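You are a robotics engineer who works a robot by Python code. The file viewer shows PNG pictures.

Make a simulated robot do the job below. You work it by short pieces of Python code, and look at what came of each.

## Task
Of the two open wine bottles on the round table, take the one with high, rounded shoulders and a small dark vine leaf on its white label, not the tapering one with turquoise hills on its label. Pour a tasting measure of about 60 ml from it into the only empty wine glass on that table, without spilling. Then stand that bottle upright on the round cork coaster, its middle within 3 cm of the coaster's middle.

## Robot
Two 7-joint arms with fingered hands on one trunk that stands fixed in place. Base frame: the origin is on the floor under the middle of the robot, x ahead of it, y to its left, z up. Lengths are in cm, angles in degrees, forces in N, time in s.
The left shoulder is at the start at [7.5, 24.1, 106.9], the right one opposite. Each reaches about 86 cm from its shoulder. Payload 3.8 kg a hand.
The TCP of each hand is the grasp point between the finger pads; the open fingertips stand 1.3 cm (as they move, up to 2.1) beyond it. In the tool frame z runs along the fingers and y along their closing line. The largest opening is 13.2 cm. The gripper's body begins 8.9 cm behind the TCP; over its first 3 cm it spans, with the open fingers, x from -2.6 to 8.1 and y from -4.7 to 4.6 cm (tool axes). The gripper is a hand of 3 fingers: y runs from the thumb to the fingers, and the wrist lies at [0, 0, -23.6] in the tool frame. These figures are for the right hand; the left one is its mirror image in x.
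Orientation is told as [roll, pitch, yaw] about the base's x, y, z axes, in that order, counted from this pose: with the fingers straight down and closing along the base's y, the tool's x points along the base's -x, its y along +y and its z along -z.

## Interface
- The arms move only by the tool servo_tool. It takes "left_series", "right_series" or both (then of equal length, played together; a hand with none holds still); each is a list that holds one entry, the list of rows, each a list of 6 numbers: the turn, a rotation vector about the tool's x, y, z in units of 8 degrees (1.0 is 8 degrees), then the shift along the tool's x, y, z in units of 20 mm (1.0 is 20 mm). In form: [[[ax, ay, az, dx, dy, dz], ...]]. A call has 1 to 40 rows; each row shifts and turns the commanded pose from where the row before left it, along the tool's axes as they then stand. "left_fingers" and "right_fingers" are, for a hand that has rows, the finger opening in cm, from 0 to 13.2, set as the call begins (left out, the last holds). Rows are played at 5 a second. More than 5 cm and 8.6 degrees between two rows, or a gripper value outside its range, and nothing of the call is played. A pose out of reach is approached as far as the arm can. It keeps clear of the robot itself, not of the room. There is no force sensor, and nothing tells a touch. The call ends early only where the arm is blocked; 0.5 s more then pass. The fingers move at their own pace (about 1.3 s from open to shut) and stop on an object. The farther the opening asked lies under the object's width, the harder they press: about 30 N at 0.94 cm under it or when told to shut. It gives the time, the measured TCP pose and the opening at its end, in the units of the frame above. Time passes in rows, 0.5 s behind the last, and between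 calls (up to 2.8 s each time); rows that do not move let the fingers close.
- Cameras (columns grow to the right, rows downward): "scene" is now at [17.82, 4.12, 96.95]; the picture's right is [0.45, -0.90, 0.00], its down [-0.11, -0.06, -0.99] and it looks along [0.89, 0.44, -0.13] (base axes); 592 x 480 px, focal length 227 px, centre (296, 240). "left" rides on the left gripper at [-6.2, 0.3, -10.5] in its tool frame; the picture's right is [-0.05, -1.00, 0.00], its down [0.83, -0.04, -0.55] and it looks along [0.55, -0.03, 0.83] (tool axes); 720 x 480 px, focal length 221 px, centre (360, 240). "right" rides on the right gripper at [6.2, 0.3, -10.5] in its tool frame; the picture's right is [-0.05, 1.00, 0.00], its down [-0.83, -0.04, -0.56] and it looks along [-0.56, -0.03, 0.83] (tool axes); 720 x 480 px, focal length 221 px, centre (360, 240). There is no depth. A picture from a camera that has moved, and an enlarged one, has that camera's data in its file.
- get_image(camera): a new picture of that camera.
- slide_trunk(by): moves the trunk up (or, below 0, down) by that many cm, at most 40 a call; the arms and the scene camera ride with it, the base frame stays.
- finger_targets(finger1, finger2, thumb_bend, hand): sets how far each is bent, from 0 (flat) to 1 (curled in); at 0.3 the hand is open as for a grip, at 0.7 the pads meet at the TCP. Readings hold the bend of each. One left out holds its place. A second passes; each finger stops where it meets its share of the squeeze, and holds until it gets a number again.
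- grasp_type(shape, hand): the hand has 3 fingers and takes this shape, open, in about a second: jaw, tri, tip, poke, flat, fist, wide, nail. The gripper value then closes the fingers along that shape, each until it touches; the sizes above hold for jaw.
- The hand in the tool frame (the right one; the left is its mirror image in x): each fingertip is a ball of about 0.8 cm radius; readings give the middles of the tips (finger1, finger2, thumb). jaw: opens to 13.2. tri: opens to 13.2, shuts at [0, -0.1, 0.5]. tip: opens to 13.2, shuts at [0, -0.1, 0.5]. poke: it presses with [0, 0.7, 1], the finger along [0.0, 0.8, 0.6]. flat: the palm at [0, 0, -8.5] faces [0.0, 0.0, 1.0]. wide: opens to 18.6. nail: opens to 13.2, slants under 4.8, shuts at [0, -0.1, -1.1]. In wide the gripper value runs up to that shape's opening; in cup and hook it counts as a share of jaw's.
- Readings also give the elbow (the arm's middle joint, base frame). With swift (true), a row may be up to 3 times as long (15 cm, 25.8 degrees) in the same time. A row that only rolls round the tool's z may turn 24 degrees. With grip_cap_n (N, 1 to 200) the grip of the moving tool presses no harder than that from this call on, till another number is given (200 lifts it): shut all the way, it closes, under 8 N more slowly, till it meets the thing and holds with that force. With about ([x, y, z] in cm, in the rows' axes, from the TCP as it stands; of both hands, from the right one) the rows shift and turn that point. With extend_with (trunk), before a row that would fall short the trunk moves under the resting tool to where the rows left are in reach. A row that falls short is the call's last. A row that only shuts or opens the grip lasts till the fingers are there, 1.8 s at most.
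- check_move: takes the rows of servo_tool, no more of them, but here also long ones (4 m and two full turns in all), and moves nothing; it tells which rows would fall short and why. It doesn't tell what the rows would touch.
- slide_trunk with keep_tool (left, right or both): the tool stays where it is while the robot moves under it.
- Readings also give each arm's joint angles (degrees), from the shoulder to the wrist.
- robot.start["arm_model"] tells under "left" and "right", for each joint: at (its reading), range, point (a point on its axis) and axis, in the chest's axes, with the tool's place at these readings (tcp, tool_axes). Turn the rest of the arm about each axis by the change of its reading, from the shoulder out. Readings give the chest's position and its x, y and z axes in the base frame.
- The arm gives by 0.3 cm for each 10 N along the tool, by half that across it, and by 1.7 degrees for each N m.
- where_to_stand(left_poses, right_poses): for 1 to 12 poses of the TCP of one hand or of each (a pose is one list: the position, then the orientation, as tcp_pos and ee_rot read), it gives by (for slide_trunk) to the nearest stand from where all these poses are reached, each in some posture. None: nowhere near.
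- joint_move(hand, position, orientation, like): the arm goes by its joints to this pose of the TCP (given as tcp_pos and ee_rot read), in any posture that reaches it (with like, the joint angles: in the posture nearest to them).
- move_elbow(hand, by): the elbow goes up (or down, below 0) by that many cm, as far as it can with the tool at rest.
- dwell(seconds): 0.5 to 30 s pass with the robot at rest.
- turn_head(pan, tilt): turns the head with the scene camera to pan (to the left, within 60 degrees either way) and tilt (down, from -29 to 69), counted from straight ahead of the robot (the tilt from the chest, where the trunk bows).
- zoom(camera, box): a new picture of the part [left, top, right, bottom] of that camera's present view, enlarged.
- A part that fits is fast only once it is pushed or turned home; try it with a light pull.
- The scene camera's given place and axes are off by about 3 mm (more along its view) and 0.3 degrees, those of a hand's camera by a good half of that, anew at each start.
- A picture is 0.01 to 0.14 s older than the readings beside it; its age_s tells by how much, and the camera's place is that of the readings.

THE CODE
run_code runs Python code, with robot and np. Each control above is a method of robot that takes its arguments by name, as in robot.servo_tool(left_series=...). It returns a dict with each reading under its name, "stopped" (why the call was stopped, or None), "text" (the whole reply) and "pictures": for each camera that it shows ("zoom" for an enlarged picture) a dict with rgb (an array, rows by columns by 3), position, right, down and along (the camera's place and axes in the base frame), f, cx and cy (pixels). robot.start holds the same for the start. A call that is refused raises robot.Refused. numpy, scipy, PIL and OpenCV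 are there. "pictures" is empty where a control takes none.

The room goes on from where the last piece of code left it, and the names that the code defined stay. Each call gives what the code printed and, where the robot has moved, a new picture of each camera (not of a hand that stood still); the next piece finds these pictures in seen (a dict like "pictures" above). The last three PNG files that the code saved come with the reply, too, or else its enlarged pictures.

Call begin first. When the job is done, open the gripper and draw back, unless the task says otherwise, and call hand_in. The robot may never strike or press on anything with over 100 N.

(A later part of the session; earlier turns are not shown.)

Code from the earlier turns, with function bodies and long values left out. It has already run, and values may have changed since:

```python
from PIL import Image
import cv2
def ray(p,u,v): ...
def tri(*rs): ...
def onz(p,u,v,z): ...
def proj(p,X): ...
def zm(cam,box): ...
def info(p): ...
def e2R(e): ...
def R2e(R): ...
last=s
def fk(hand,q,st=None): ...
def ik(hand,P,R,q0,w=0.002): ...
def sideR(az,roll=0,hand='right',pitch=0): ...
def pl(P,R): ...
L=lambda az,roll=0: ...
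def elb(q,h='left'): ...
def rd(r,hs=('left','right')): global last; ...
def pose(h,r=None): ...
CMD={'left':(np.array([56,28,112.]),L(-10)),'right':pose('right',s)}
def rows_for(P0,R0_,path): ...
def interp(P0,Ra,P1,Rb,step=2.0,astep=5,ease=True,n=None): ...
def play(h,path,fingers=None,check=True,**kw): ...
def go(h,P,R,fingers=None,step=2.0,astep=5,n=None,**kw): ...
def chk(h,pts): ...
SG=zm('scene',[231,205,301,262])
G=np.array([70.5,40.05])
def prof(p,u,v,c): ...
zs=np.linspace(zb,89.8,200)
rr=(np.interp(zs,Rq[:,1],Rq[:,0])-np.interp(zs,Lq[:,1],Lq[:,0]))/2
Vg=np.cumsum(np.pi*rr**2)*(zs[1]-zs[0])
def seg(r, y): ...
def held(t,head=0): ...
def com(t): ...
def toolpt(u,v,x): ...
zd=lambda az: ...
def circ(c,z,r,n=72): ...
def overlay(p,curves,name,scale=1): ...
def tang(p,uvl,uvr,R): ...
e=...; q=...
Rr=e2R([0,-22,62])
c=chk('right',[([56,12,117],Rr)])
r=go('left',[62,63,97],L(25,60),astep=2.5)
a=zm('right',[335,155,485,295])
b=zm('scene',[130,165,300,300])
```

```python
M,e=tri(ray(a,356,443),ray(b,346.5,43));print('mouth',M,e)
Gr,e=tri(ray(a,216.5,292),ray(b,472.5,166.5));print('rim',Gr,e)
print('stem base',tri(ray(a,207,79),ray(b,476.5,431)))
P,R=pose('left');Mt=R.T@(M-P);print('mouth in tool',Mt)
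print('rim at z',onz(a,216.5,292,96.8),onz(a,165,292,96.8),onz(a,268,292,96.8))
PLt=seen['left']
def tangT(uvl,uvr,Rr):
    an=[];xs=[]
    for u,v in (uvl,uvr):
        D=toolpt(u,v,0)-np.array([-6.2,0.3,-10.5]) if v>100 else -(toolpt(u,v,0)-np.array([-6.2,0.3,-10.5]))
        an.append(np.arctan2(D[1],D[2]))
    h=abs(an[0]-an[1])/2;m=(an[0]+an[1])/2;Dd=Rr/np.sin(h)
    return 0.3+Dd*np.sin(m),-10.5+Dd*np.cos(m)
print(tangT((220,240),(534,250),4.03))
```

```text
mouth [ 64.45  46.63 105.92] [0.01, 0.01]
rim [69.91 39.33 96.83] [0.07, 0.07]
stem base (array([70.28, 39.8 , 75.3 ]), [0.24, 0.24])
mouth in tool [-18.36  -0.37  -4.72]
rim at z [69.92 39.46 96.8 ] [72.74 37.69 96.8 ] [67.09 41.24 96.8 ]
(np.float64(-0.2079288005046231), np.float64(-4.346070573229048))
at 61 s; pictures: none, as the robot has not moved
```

```python
G2=np.array([70.0,39.45]);pd=zd(25-90)
def pour(th,zm_,back=0.6):
    R=L(25,th);return np.r_[G2,zm_]-back*pd-R@Mt,R
print(pour(72,101),pour(83,99.9)[0])
chk('left',[pour(64,104),pour(72,101),pour(80,100),pour(88,100)])
r=go('left',*pour(64,104),step=1.0,astep=1.5)
r=go('left',*pour(72,101),step=0.5,astep=1.0)
robot.dwell(seconds=1.0)
def look():
    global a,b
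    a=zm('right',[325,180,445,280]);b=zm('scene',[205,180,305,262])
look()
```

```text
(array([66.6 , 57.92, 95.67]), array([[-0.4 , -0.13,  0.91],
       [ 0.86,  0.28,  0.42],
       [-0.31,  0.95,  0.  ]])) [66.31 58.55 98.03]
every row is in reach
left fingertips at the last pose, as now bent (base frame): [[67.0, 57.8, 101.6], [66.0, 59.9, 101.4], [66.4, 58.6, 96.5]]
t 64.1 stopped None chest [4.07, 0.08, 107.76]
left [66.91, 57.09, 96.29] [90.0, -26.3, -65.0] w 4.0 q [78.6, 95.8, -77.7, 97.8, 160.0, 52.8, -26.2] elb [19.84, 53.71, 110.57]
err [-0.07 -0.    0.01] [ 0.  -0.  -0.3]
t 66.8 stopped None chest [4.08, 0.09, 107.76]
left [66.5, 58.09, 95.61] [90.1, -18.2, -65.0] w 4.05 q [78.0, 96.1, -78.8, 97.0, 158.1, 52.5, -31.8] elb [19.6, 53.9, 110.45]
err [-0.1   0.17 -0.06] [-0.1  0.  -0.2]
at 68 s; pictures: scene, left, 086_zoom.png, 087_zoom.png
```

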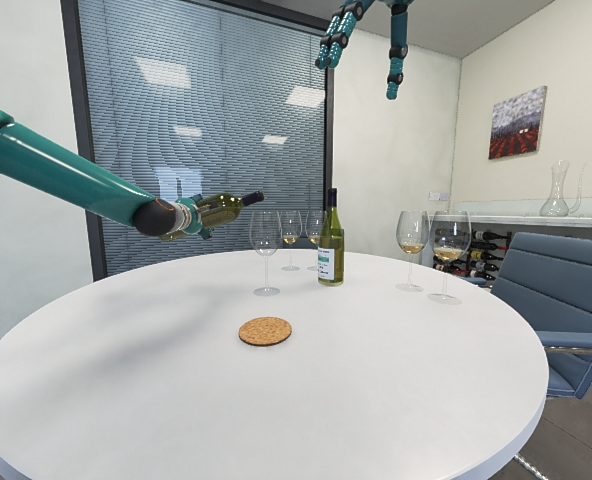

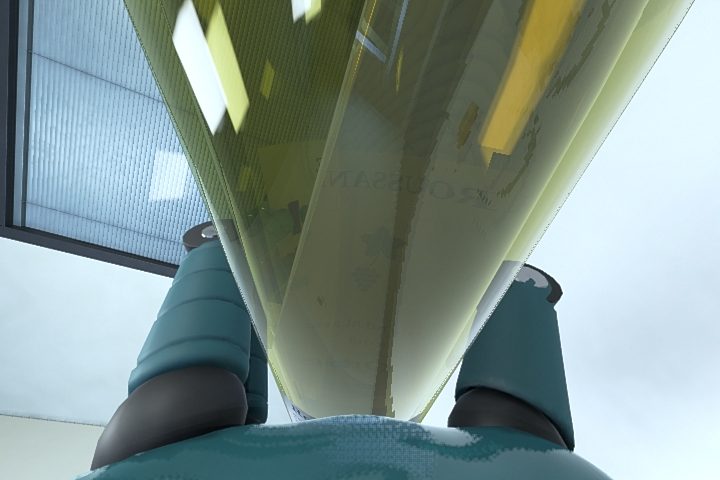

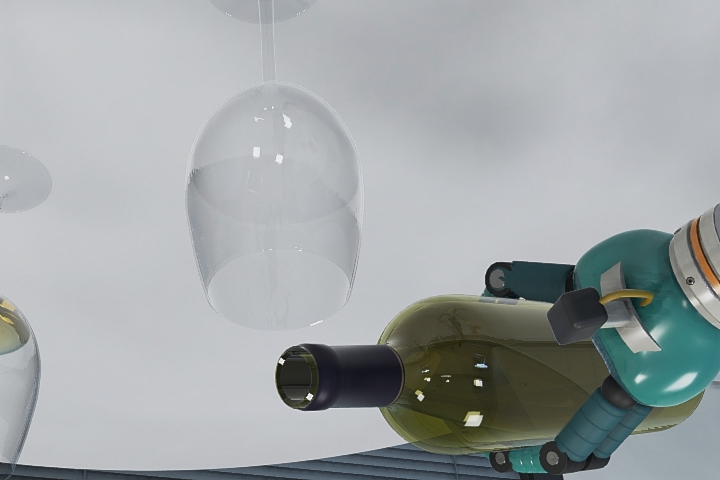

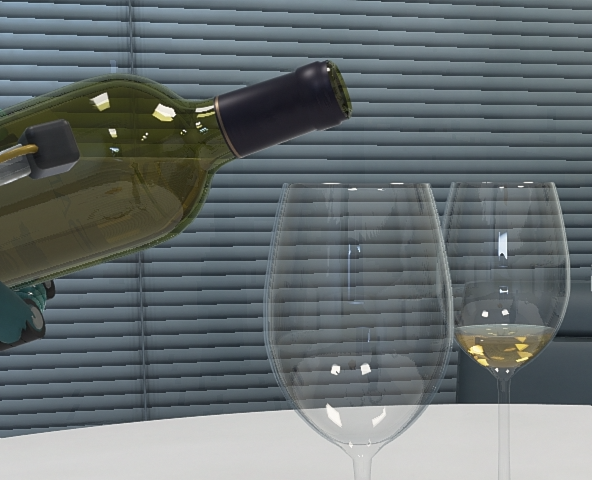

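```python
print('mouth',tri(ray(a,297,377),ray(b,340,90)),'rim',tri(ray(a,279.5,290),ray(b,357,183)))
r=go('left',*pour(77,100.2,0.5),n=12)
robot.dwell(seconds=1.0)
look()
```

```text
mouth (array([ 69.66,  40.12, 101.14]), [0.1, 0.1]) rim (array([69.92, 39.4 , 96.85]), [0.05, 0.05])
t 70.4 stopped None chest [4.08, 0.09, 107.76]
left [66.48, 58.3, 96.32] [90.0, -13.0, -65.1] w 4.06 q [78.9, 97.1, -79.1, 97.3, 158.8, 51.4, -37.3] elb [19.57, 53.68, 111.06]
err [ 0.01  0.11 -0.11] [ 0.02 -0.1   0.  ]
at 71 s; pictures: scene, left, 091_zoom.png, 092_zoom.png
```

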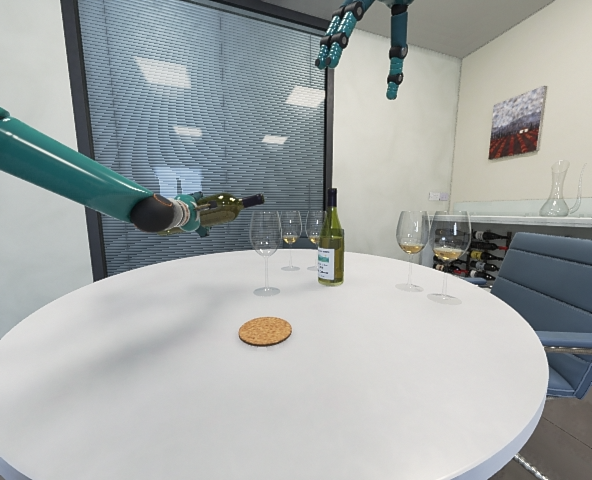

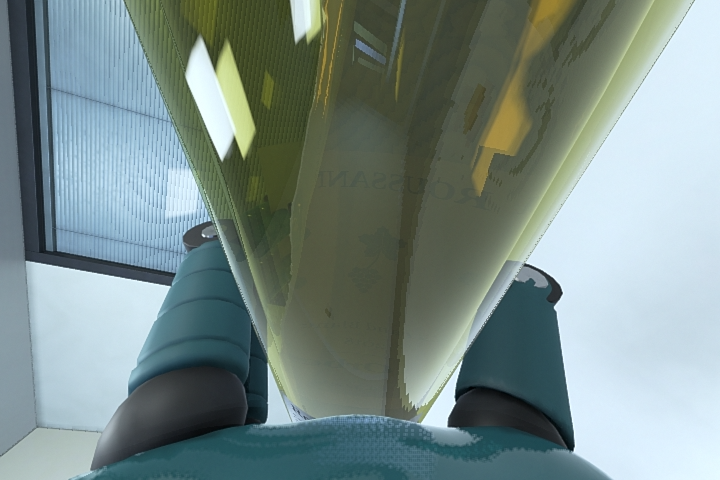

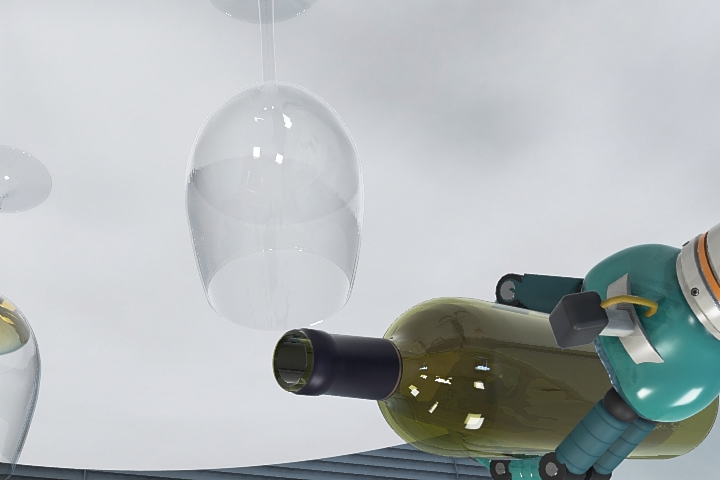

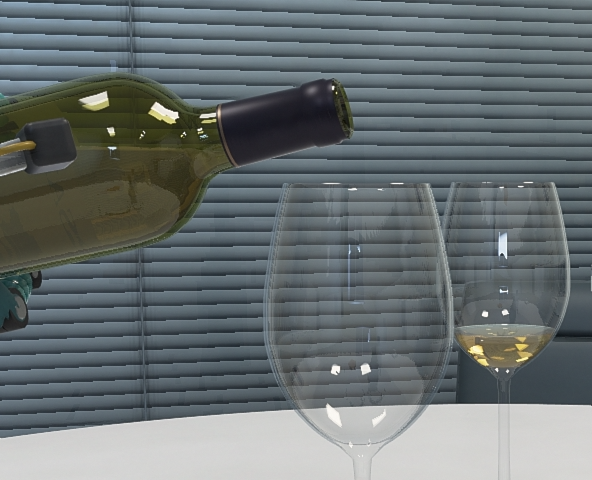

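```python
r=go('left',*pour(79,99.9,0.5),n=8)
robot.dwell(seconds=0.5)
look()
```

```text
t 73.1 stopped None chest [4.08, 0.08, 107.76]
left [66.42, 58.38, 96.73] [89.9, -11.5, -65.1] w 4.05 q [79.2, 97.5, -79.1, 97.5, 159.2, 51.1, -39.3] elb [19.43, 54.18, 111.12]
err [-0.    0.08 -0.03] [ 0.12 -0.1  -0.5 ]
at 74 s; pictures: scene, left, 096_zoom.png, 097_zoom.png
```

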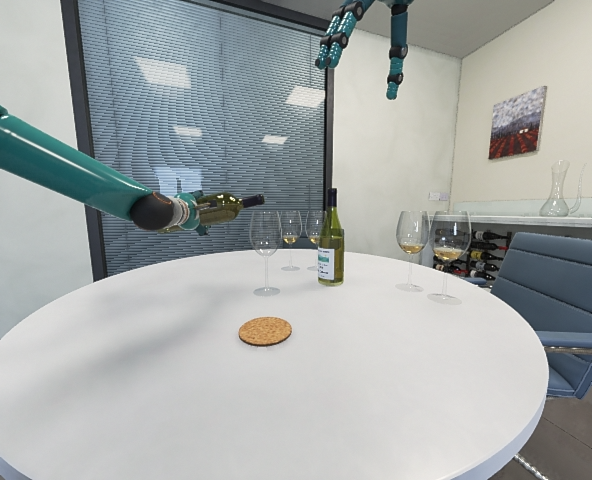

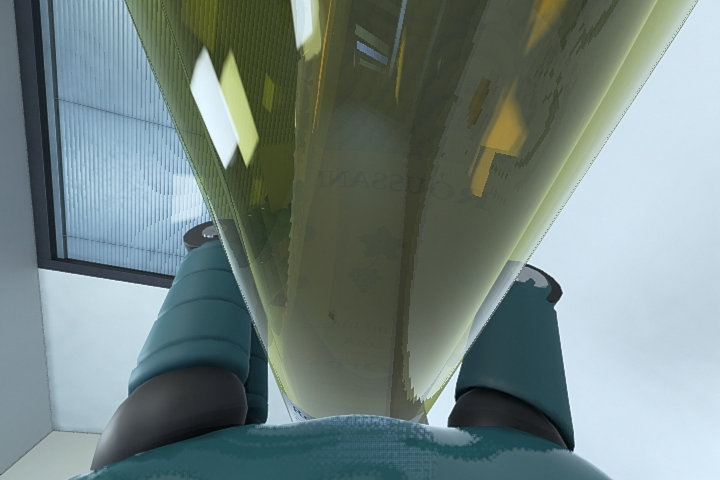

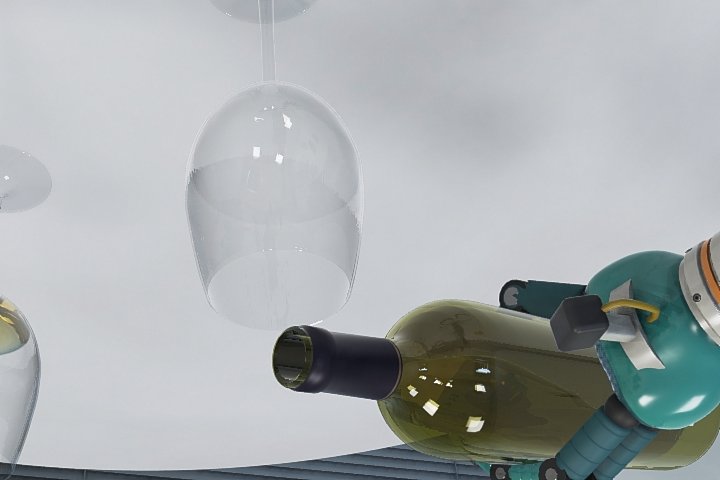

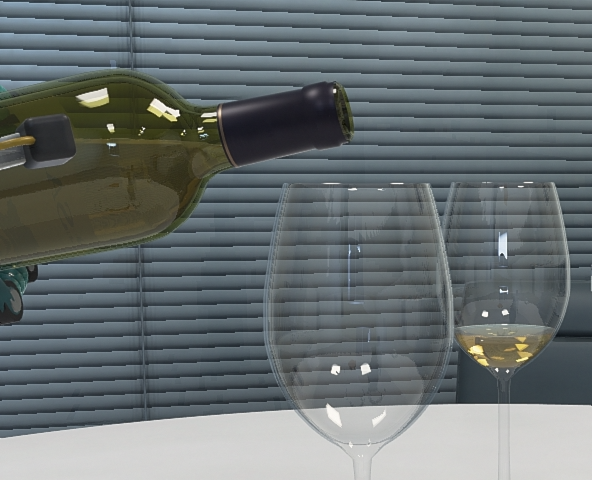

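```python
r=go('left',*pour(80,99.8,0.5),n=4)
look()
```

```text
t 75.0 stopped None chest [4.07, 0.09, 107.76]
left [66.52, 58.3, 96.76] [90.0, -10.3, -65.1] w 4.02 q [79.4, 97.8, -79.1, 97.7, 159.4, 51.0, -40.6] elb [19.39, 54.01, 111.27]
err [ 0.12 -0.04 -0.21] [ 0.02 -0.1  -0.3 ]
at 75 s; pictures: scene, 100_zoom.png, 101_zoom.png
```

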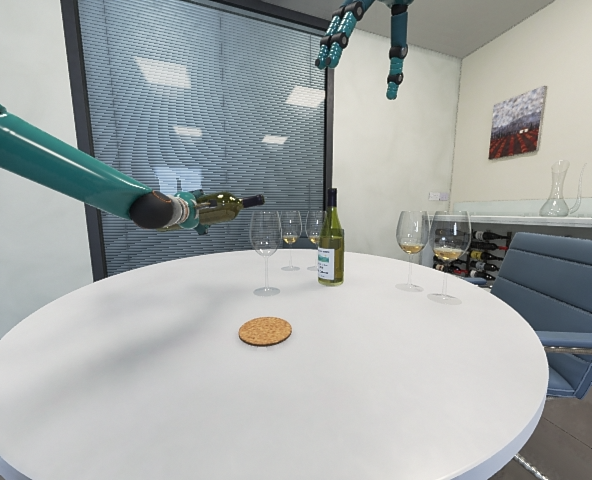

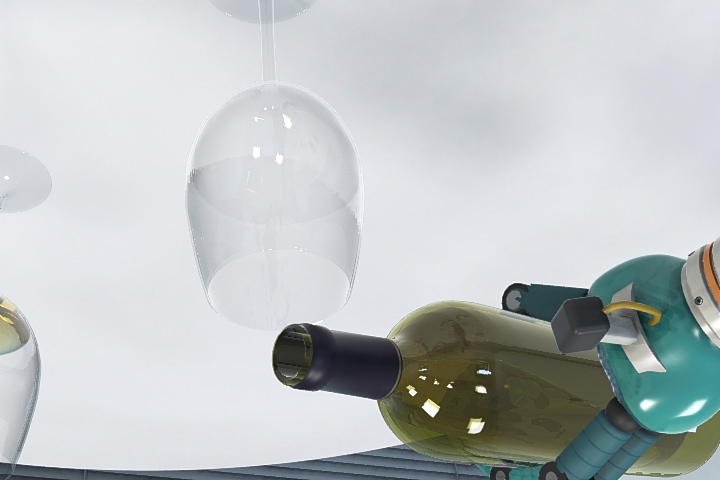

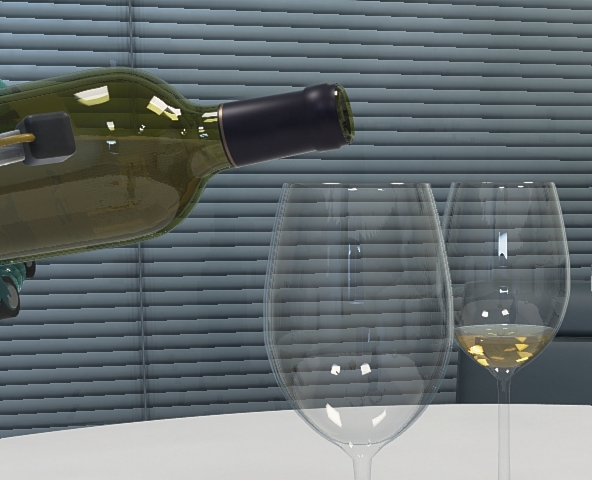

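```python
r=go('left',*pour(80.8,99.8,0.5),n=4)
robot.dwell(seconds=0.5)
look()
```

```text
t 76.2 stopped None chest [4.08, 0.09, 107.76]
left [66.34, 58.53, 97.12] [89.7, -9.2, -65.1] w 4.02 q [79.6, 98.1, -79.1, 97.8, 159.7, 50.6, -41.7] elb [19.15, 53.88, 111.62]
err [-0.04  0.15 -0.11] [ 0.32 -0.1   0.  ]
at 77 s; pictures: scene, 105_zoom.png, 106_zoom.png
```

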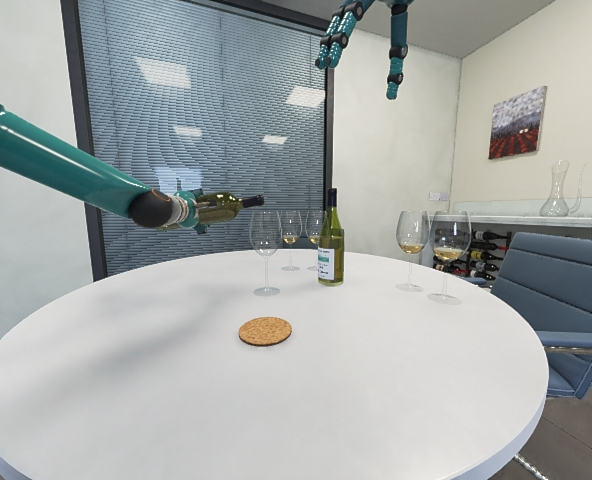

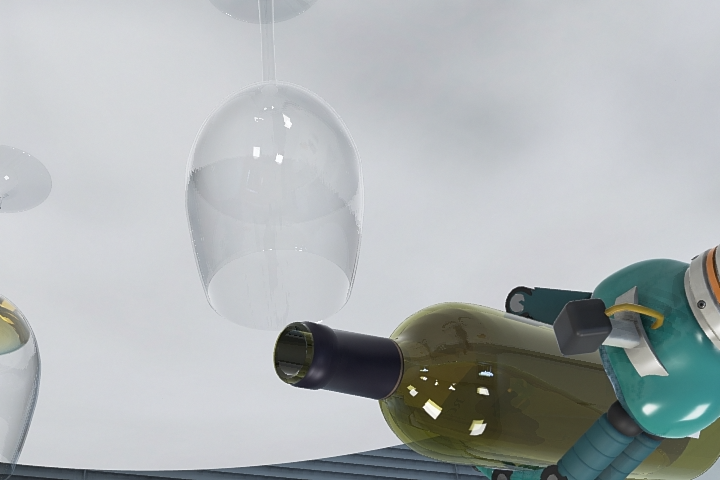

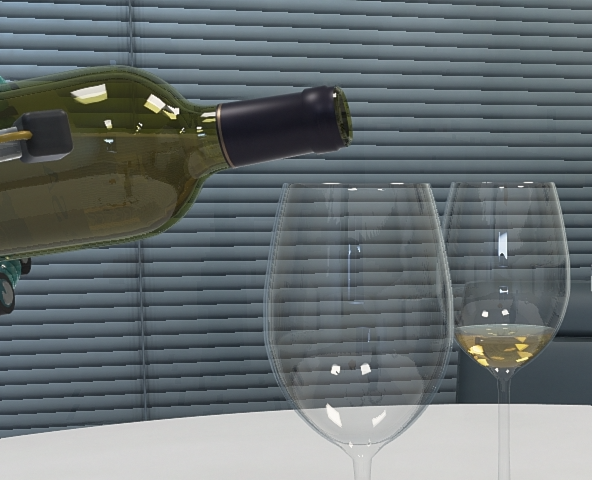

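```python
r=go('left',*pour(81.4,99.8,0.5),n=3)
robot.dwell(seconds=0.5)
look();c=zm('right',[358,222,403,252])
```

```text
t 77.6 stopped None chest [4.07, 0.09, 107.76]
left [66.43, 58.48, 97.32] [90.0, -9.0, -65.2] w 4.02 q [79.7, 98.2, -79.0, 97.8, 159.7, 50.6, -42.1] elb [19.15, 53.88, 111.62]
err [ 0.06  0.08 -0.1 ] [ 0.03 -0.2  -0.4 ]
at 78 s; pictures: scene, 110_zoom.png, 111_zoom.png, 112_zoom.png
```

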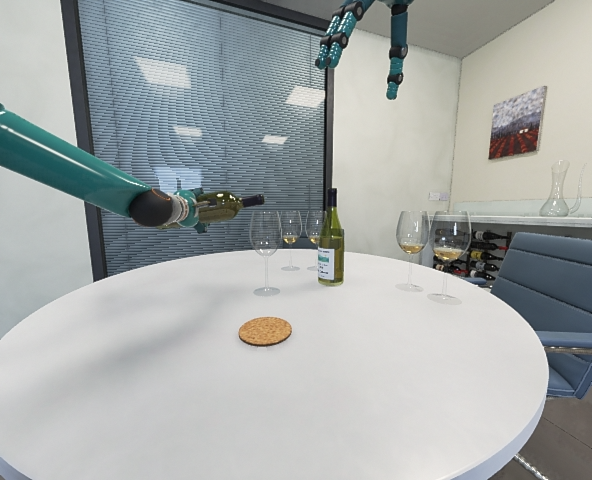

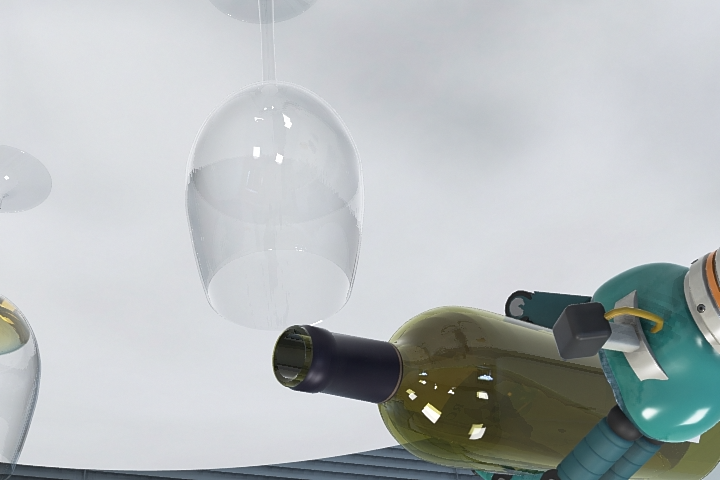

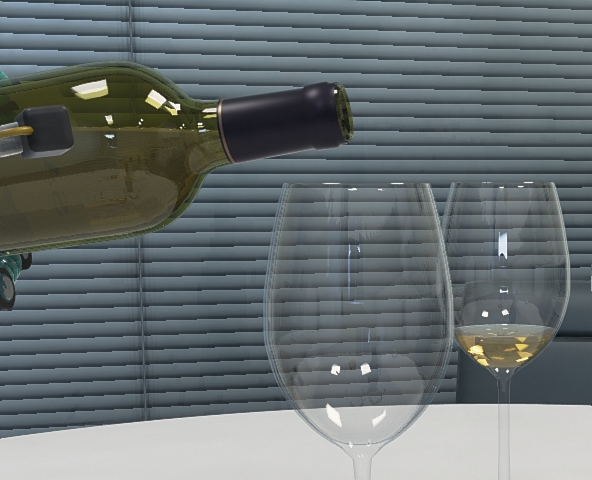

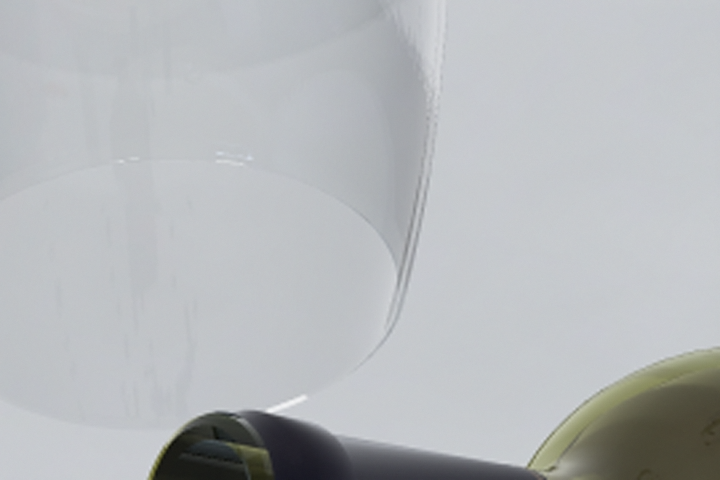

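```python
BOX=[240,222,306,262]
def ymask(p):
    x=cv2.GaussianBlur(p['rgb'],(5,5),0).astype(int)
    return ((x[...,0]-x[...,2])>38)&((x[...,1]-x[...,2])>24)
def vol(save=None):
    p=zm('scene',BOX);m=ymask(p)
    u0,v0=proj(p,[70.5,40.05,84.2]);u0+=6
    vtop=proj(p,[70.5,40.05,89.5])[1]
    mm=m.copy();mm[:int(vtop)]=0;mm[:,int(u0+128*p['f']/1910):]=0
    cols=np.where(mm.sum(0)>=2)[0]
    if save:Image.fromarray(p['rgb']).save(save)
    if len(cols)<25: return 0.,int(mm.sum()),p
    w=(cols.max()-cols.min())/p['f']*63.8/2
    return float(np.interp(w,rr,Vg)),int(mm.sum()),p
v,n,p=vol();print(v,n,ymask(p).sum())
th=81.4
for i in range(6):
    th+=0.4
    r=play('left',interp(*CMD['left'],*pour(th,99.8,0.5),n=2))
    v,n,p=vol('s%d.png'%(i%2));print(th,v,n)
    if n>150: break
if n>150:
    r=play('left',interp(*CMD['left'],*pour(th-3,99.9,0.5),n=3));robot.dwell(seconds=1)
    print(vol('after.png')[:2])
```

```text
0.0 0 2131
t 78.8 stopped None chest [4.07, 0.09, 107.76]
left [66.43, 58.59, 97.52] [89.7, -8.3, -65.1] w 4.02 q [80.0, 98.6, -79.0, 97.9, 160.3, 50.1, -43.2] elb [19.04, 54.14, 111.98]
err [ 0.06  0.17 -0.02] [ 0.31 -0.1  -0.1 ]
81.80000000000001 0.0 0
t 79.8 stopped None chest [4.07, 0.09, 107.76]
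left [66.41, 58.47, 97.68] [89.8, -7.9, -65.2] w 4.02 q [80.0, 98.6, -78.9, 98.0, 160.2, 50.2, -43.5] elb [19.04, 54.14, 111.98]
err [0.05 0.04 0.01] [ 0.23 -0.2  -0.1 ]
82.20000000000002 0.0 0
t 80.9 stopped None chest [4.07, 0.09, 107.76]
left [66.3, 58.62, 97.67] [89.7, -7.5, -65.2] w 4.02 q [80.1, 98.8, -78.9, 98.1, 160.3, 50.0, -44.0] elb [18.91, 54.18, 111.52]
err [-0.05  0.18 -0.13] [ 0.33 -0.2  -0.1 ]
82.60000000000002 0.0 1
t 81.9 stopped None chest [4.08, 0.08, 107.76]
left [66.41, 58.48, 97.96] [89.9, -7.3, -65.3] w 4.02 q [80.2, 98.8, -78.9, 98.2, 160.3, 50.1, -44.3] elb [18.91, 54.18, 111.52]
err [0.06 0.02 0.03] [ 0.14 -0.3  -0.3 ]
83.00000000000003 0.09353732636755147 144
t 83.0 stopped None chest [4.07, 0.09, 107.76]
left [66.37, 58.43, 97.85] [89.8, -6.8, -64.8] w 4.02 q [80.3, 98.8, -78.9, 98.4, 160.9, 50.4, -45.4] elb [18.88, 54.1, 111.84]
err [ 0.03 -0.04 -0.2 ] [ 0.18  0.2  -0.2 ]
83.40000000000003 1.599962888427782 1411
t 84.9 stopped None chest [4.07, 0.09, 107.76]
left [66.31, 58.37, 97.07] [90.1, -9.4, -65.0] w 4.02 q [79.1, 97.9, -78.6, 97.8, 159.5, 51.2, -41.5] elb [19.08, 54.11, 111.37]
err [-0.08  0.01 -0.13] [-0.1 -0.   0.2]
(3.018753558338083, 735)
at 86 s; pictures: scene, s1.png, s0.png, after.png
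```

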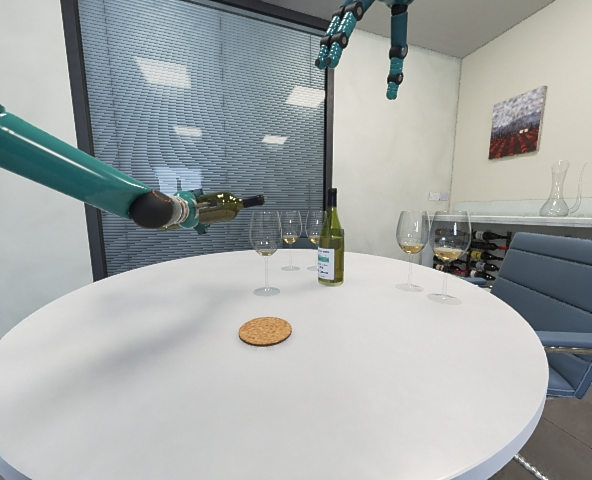

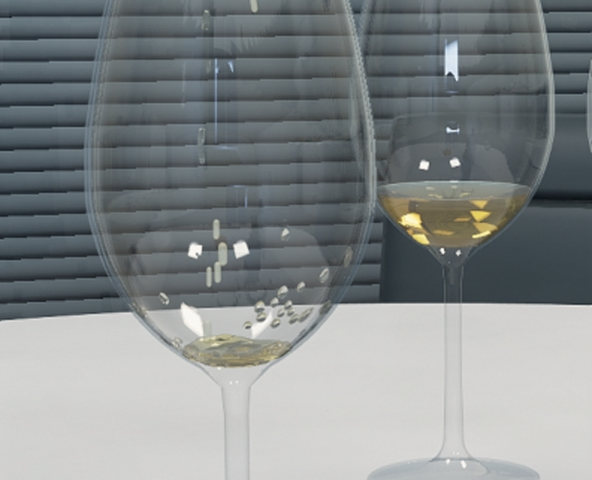

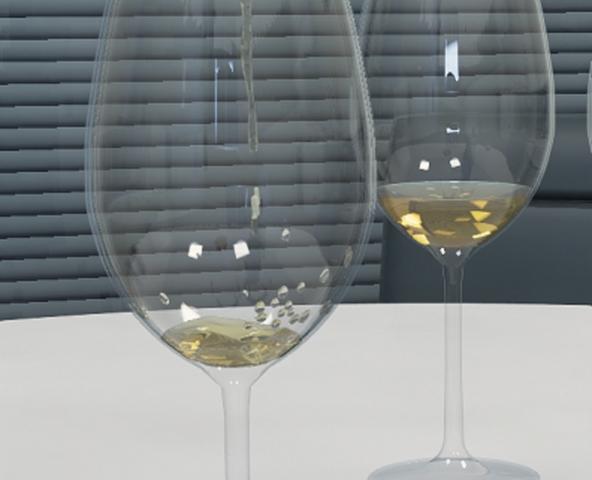

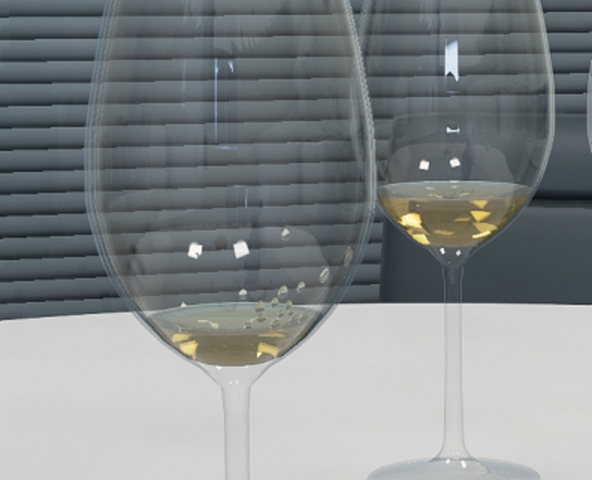

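```python
p=zm('scene',BOX)
# glass axis as the scene camera sees it, at the triangulated distance
o=p['position'];cL=prof(SG,156,240,G)[0];cR=prof(SG,429,240,G)[0]
nn=(G-o[:2]);nn/=np.linalg.norm(nn);Gs=G+np.array([nn[1],-nn[0]])*0.23
def lev(V): return circ(Gs,np.interp(V,Vg,zs),np.interp(V,Vg,rr))
overlay(p,[lev(14),lev(60)],'o.png',2)
x=cv2.GaussianBlur(p['rgb'],(5,5),0).astype(int)
for v in range(290,372,4): print(v,x[v,215:245].mean(0))
a=zm('right',[320,150,440,265]);Image.fromarray(a['rgb']).save('a.png')
b=zm('scene',[205,185,335,305]);Image.fromarray(b['rgb']).save('b.png')
```

```text
290 [93.87 97.17 98.6 ]
294 [114.27 120.73 123.53]
298 [101.6  108.97 112.53]
302 [126.8  135.17 135.1 ]
306 [136.43 150.7  148.3 ]
310 [144.43 151.4  143.6 ]
314 [144.97 149.57 137.6 ]
318 [151.97 156.2  141.63]
322 [151.63 154.67 139.2 ]
326 [153.07 155.6  140.33]
330 [133.6  134.6  123.17]
334 [127.43 124.2  110.03]
338 [114.8 111.3  91.8]
342 [114.   109.47  88.73]
346 [113.23 107.7   85.1 ]
350 [114.83 108.67  85.97]
354 [121.03 113.4   90.13]
358 [127.83 119.8   97.2 ]
362 [132.6  125.9  106.77]
366 [178.97 177.07 170.27]
370 [203.03 203.77 202.03]
at 86 s; pictures: o.png, a.png, b.png
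```

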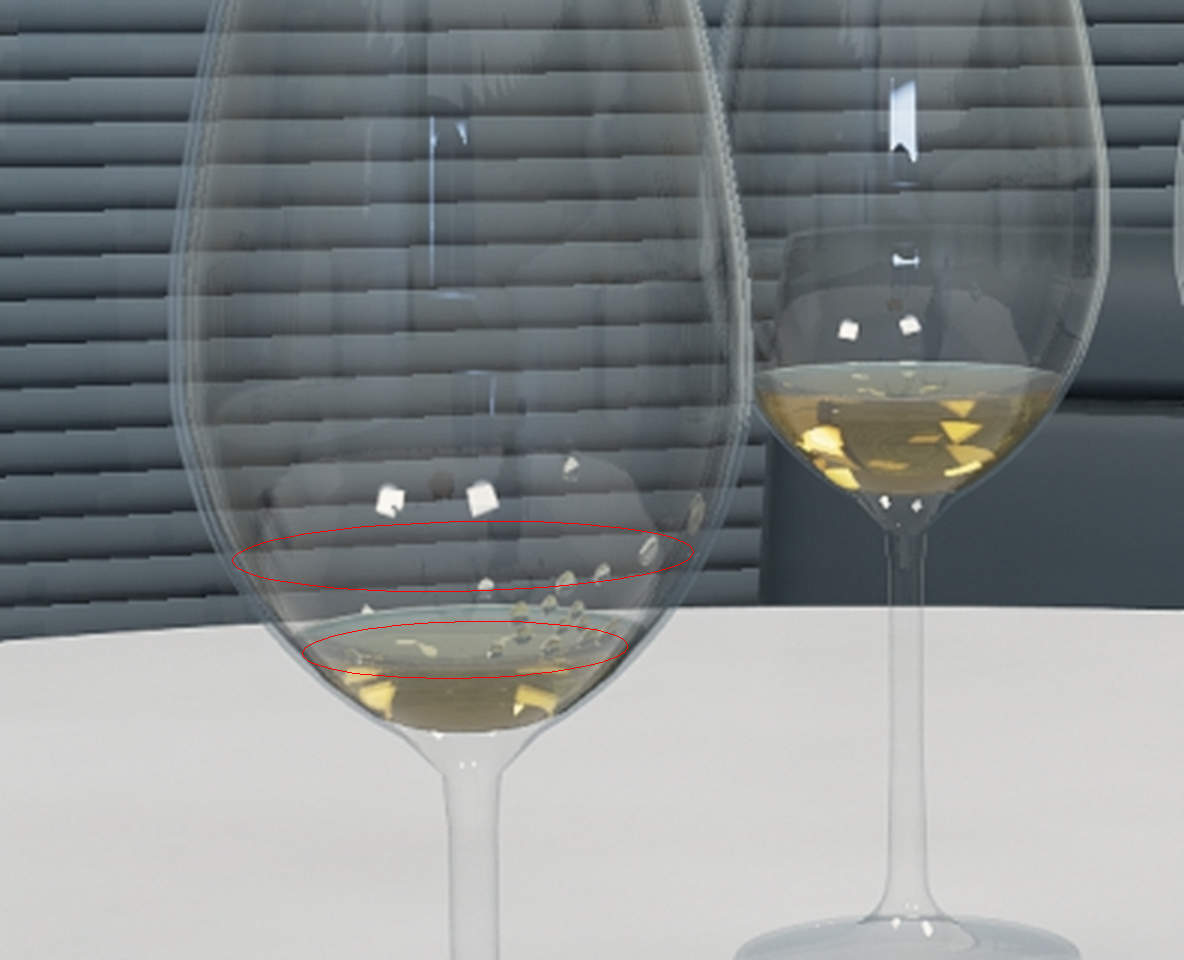

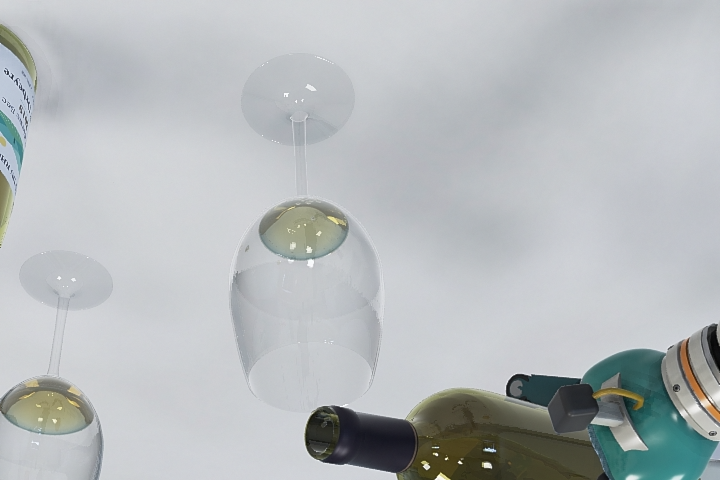

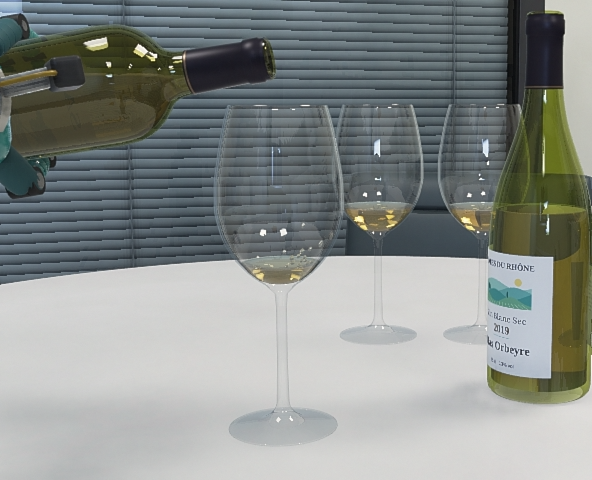

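```python
RBOX=[336,185,396,235]
def volR():
    p=zm('right',RBOX);x=cv2.GaussianBlur(p['rgb'],(5,5),0).astype(int)
    m=((x[...,1]-x[...,2])>7).astype(np.uint8)
    m=cv2.morphologyEx(m,cv2.MORPH_CLOSE,np.ones((9,9),np.uint8));m=cv2.morphologyEx(m,cv2.MORPH_OPEN,np.ones((31,31),np.uint8))
    n,lab,st,ce=cv2.connectedComponentsWithStats(m);k=1+np.argmax(st[1:,4])
    dep=(np.r_[G2,86.3]-p['position'])@p['along']
    w=st[k,2]/p['f']*dep/2
    return float(np.interp(w+0.05,rr,Vg)),round(w,3),st[k],p
def volS():
    p=zm('scene',BOX);x=cv2.GaussianBlur(p['rgb'],(5,5),0).astype(int)
    prof_=np.median((x[...,0]-x[...,2])[:,185:230],axis=1)
    v=362
    while v>200 and (prof_[v]>14 or prof_[v-3]>14 or v>345): v-=1
    Vs=np.arange(5,120);fr=np.array([proj(p,lev(V))[:,1].max() for V in Vs])
    return float(np.interp(-v,-fr,Vs)),v,p
print(volR()[:3],volS()[:2])
log=[]
r=play('left',interp(*CMD['left'],*pour(83.9,99.8,0.5),n=6))
for i in range(14):
    vr=volR();vs=volS();print(i,round(vr[0],1),vr[1],round(vs[0],1),vs[1])
    log.append((vr[3],vs[2]))
    if max(vr[0],vs[0])>42: break
    robot.dwell(seconds=0.5)
r=play('left',interp(*CMD['left'],*pour(81,99.9,0.5),n=3));robot.dwell(seconds=2)
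vr=volR();vs=volS();print(vr[:3],vs[:2])
Image.fromarray(log[-1][1]['rgb']).save('s.png');Image.fromarray(vr[3]['rgb']).save('a.png');overlay(vs[2],[lev(60)],'o.png',2)
```

```text
(11.206892662289832, np.float64(2.357), array([  271,   133,   182,   118, 17259], dtype=int32)) (19.718323870044152, 332)
t 87.5 stopped None chest [4.06, 0.08, 107.76]
left [66.34, 58.52, 98.22] [89.9, -6.1, -65.2] w 4.02 q [80.2, 99.1, -78.4, 98.4, 160.8, 50.0, -46.1] elb [18.61, 54.1, 111.99]
err [0.   0.04 0.01] [ 0.12 -0.2   0.  ]
0 16.3 2.578 41.1 311
1 26.9 2.927 51.9 302
t 89.2 stopped None chest [4.07, 0.08, 107.76]
left [66.46, 58.45, 97.28] [89.8, -8.9, -65.0] w 4.02 q [79.2, 98.1, -78.1, 97.8, 160.3, 50.7, -42.9] elb [19.26, 53.8, 111.58]
err [ 0.08  0.06 -0.11] [0.2 0.  0.1]
(27.824142133181027, np.float64(2.953), array([  252,   125,   228,   165, 29640], dtype=int32)) (66.24440460401084, 291)
at 91 s; pictures: scene, s.png, a.png, o.png
```

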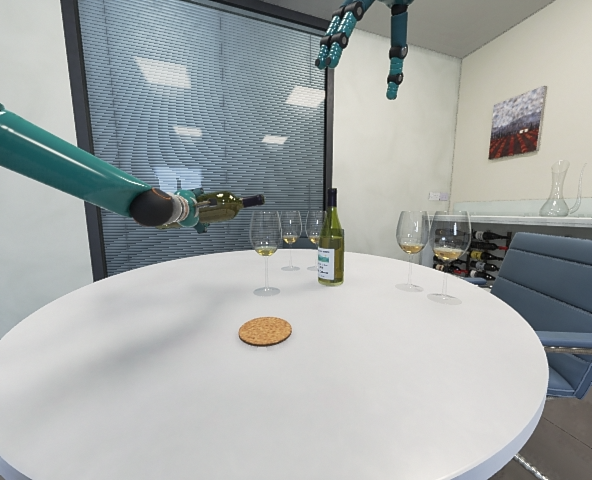

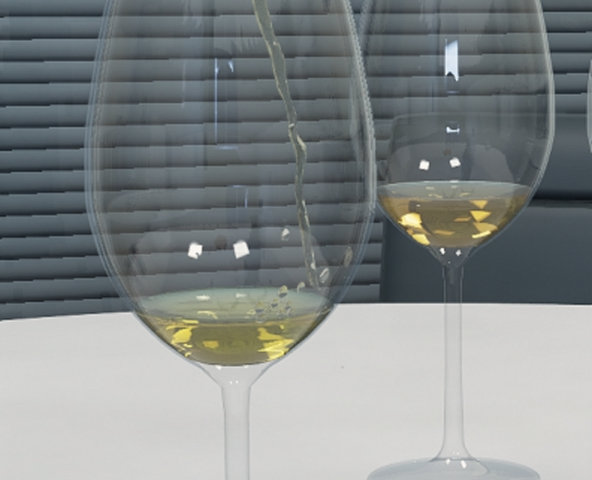

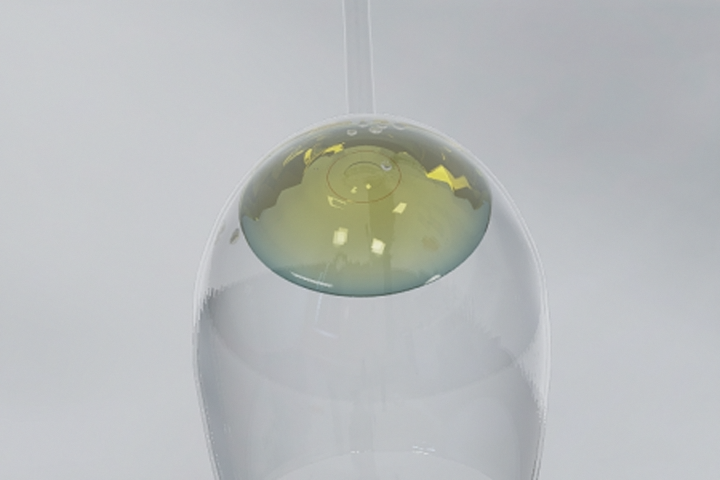

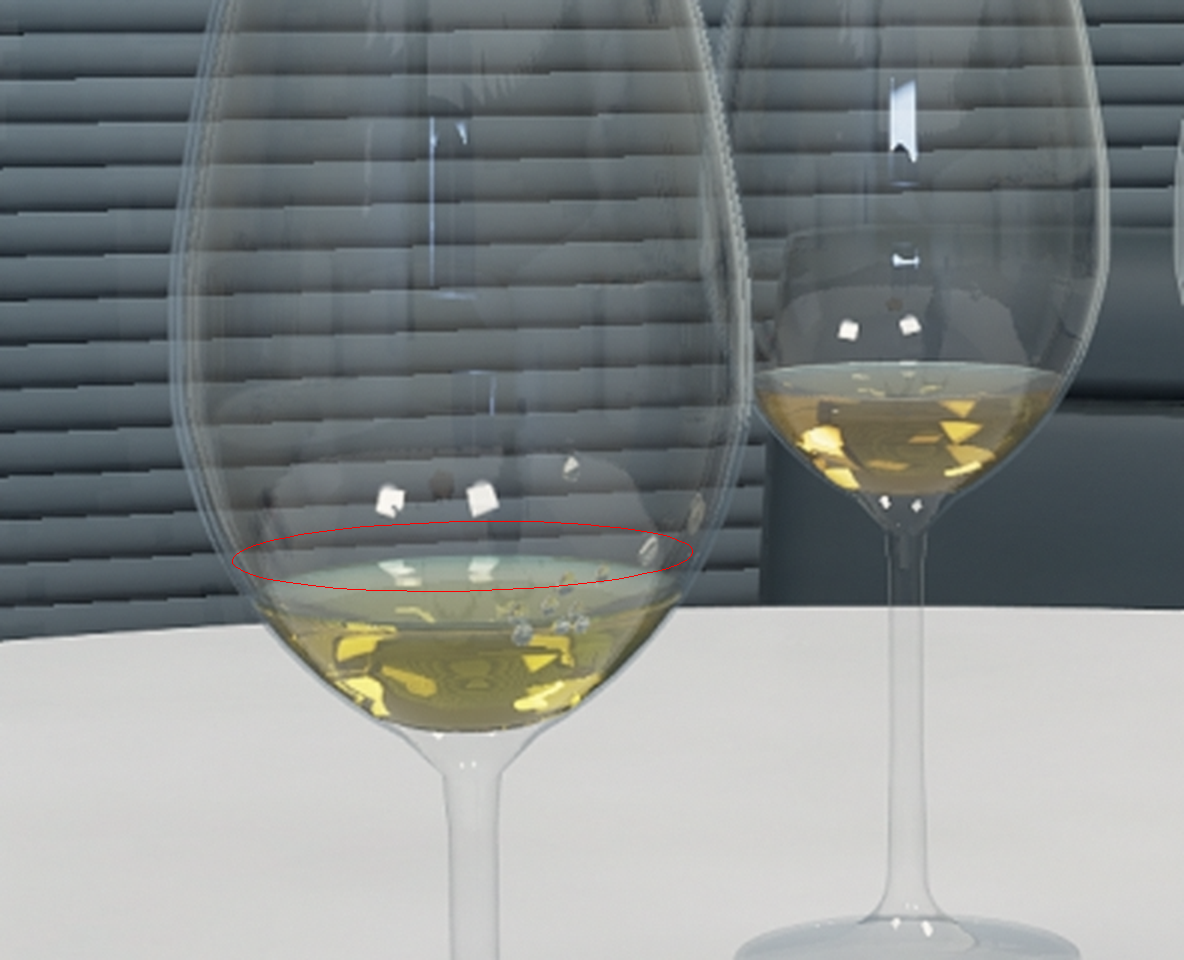

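```python
r=play('left',interp(*CMD['left'],*pour(84.35,99.8,0.6),n=6))
robot.dwell(seconds=0.5)
ps=zm('scene',[215,185,305,262])
r=play('left',interp(*CMD['left'],*pour(81.4,99.9,0.5),n=3));robot.dwell(seconds=2.5)
vr=volR();vs=volS()
Image.fromarray(ps['rgb']).save('s.png');Image.fromarray(vr[3]['rgb']).save('a.png');overlay(vs[2],[lev(60)],'o.png',2)
```

```text
t 92.7 stopped None chest [4.08, 0.09, 107.76]
left [66.27, 58.65, 98.24] [90.1, -5.7, -65.1] w 4.02 q [79.9, 99.2, -78.0, 98.4, 161.0, 50.1, -46.7] elb [18.74, 53.93, 112.07]
err [-0.02  0.07 -0.12] [-0.09 -0.1  -0.05]
t 94.3 stopped None chest [4.07, 0.09, 107.76]
left [66.25, 58.4, 97.48] [89.7, -8.6, -65.1] w 4.02 q [78.9, 98.4, -77.8, 98.1, 160.2, 50.5, -43.2] elb [18.83, 54.34, 111.32]
err [-0.12 -0.   -0.04] [ 0.31 -0.1   0.  ]
at 97 s; pictures: scene, s.png, a.png, o.png
```

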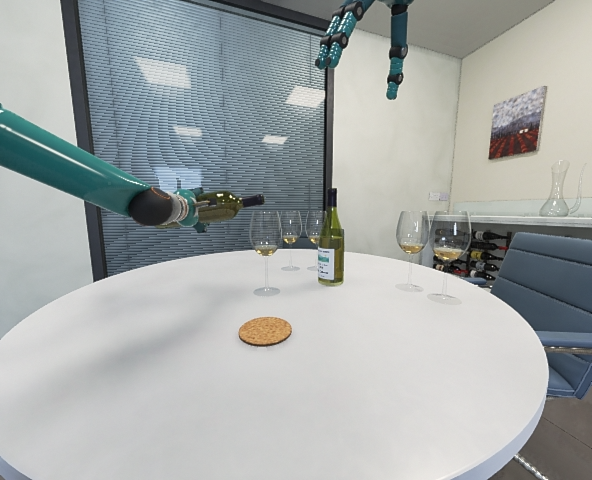

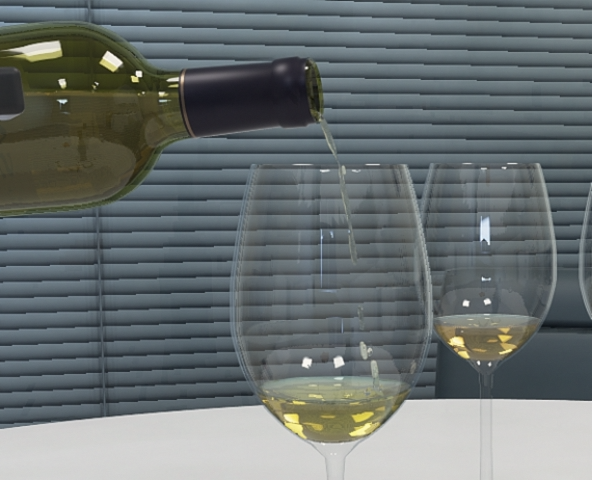

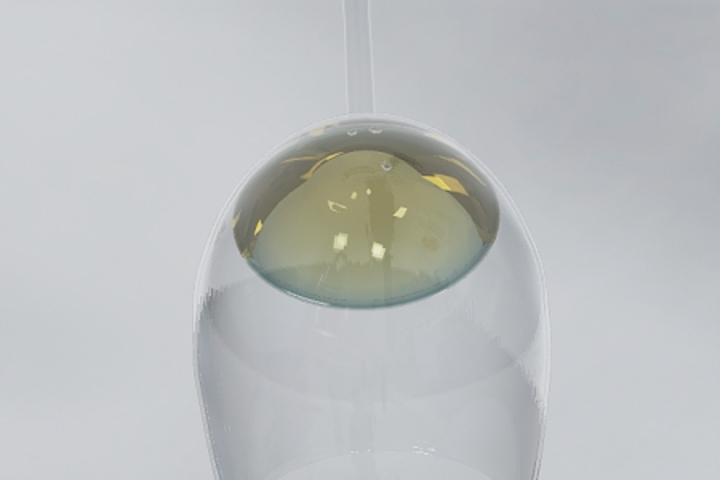

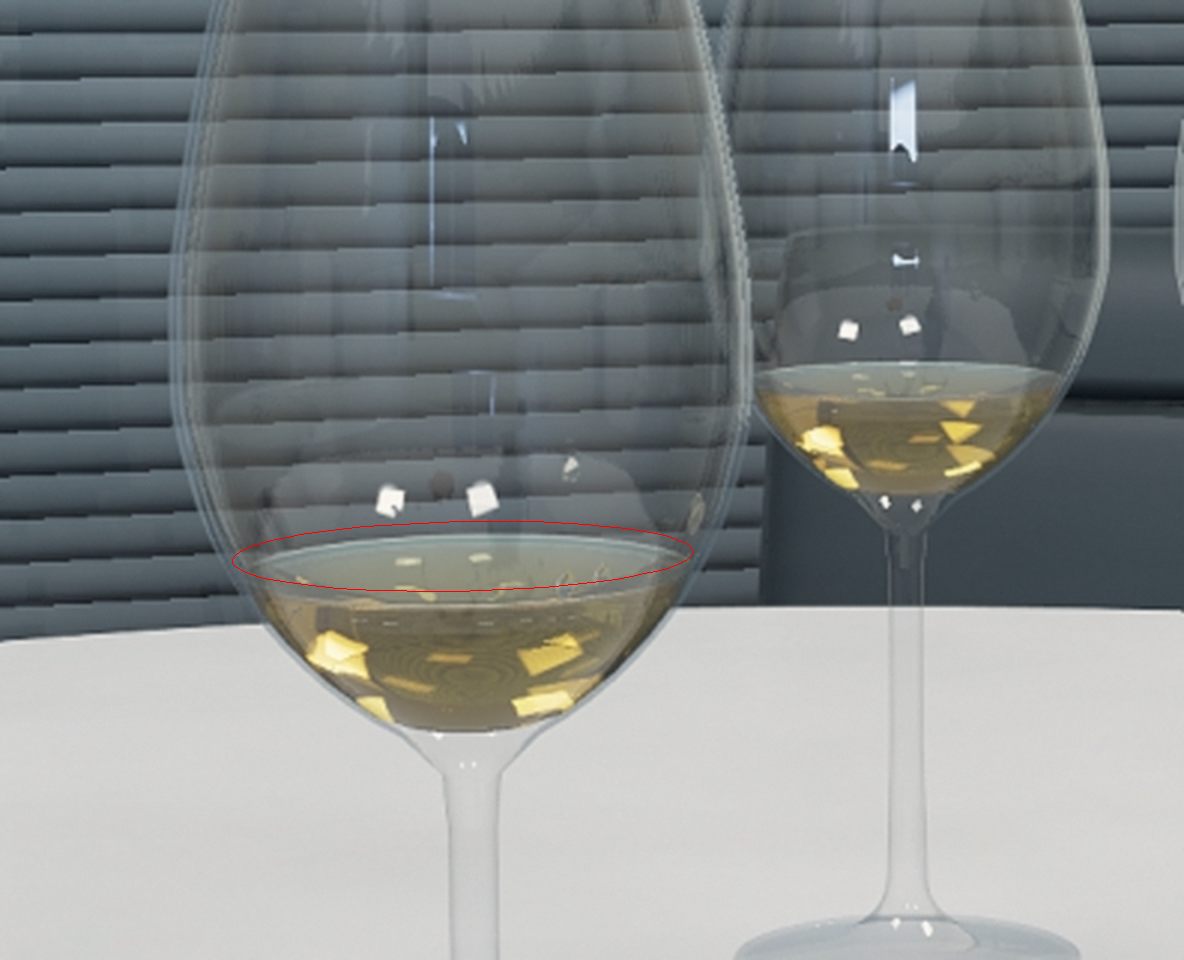

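```python
r=play('left',interp(*CMD['left'],*pour(84.55,99.8,0.6),n=6))
robot.dwell(seconds=0.5)
ps=zm('scene',[215,185,305,262])
r=play('left',interp(*CMD['left'],*pour(81.4,99.9,0.5),n=3));robot.dwell(seconds=2.5)
vr=volR();vs=volS()
Image.fromarray(ps['rgb']).save('s.png');Image.fromarray(vr[3]['rgb']).save('a.png');overlay(vs[2],[lev(60)],'o.png',2)
```

```text
t 98.3 stopped None chest [4.08, 0.09, 107.76]
left [66.19, 58.55, 98.4] [90.1, -5.3, -65.1] w 4.02 q [79.7, 99.4, -77.7, 98.7, 161.0, 50.0, -47.1] elb [18.7, 54.38, 112.21]
err [-0.1  -0.04 -0.02] [-0.09 -0.1   0.15]
t 99.8 stopped None chest [4.08, 0.08, 107.76]
left [66.43, 58.4, 97.59] [90.0, -8.7, -65.2] w 4.02 q [78.5, 98.3, -77.3, 98.1, 159.9, 50.6, -42.9] elb [18.9, 54.32, 111.51]
err [ 0.06 -0.    0.07] [ 0.03 -0.2  -0.1 ]
at 102 s; pictures: scene, s.png, a.png, o.png
```

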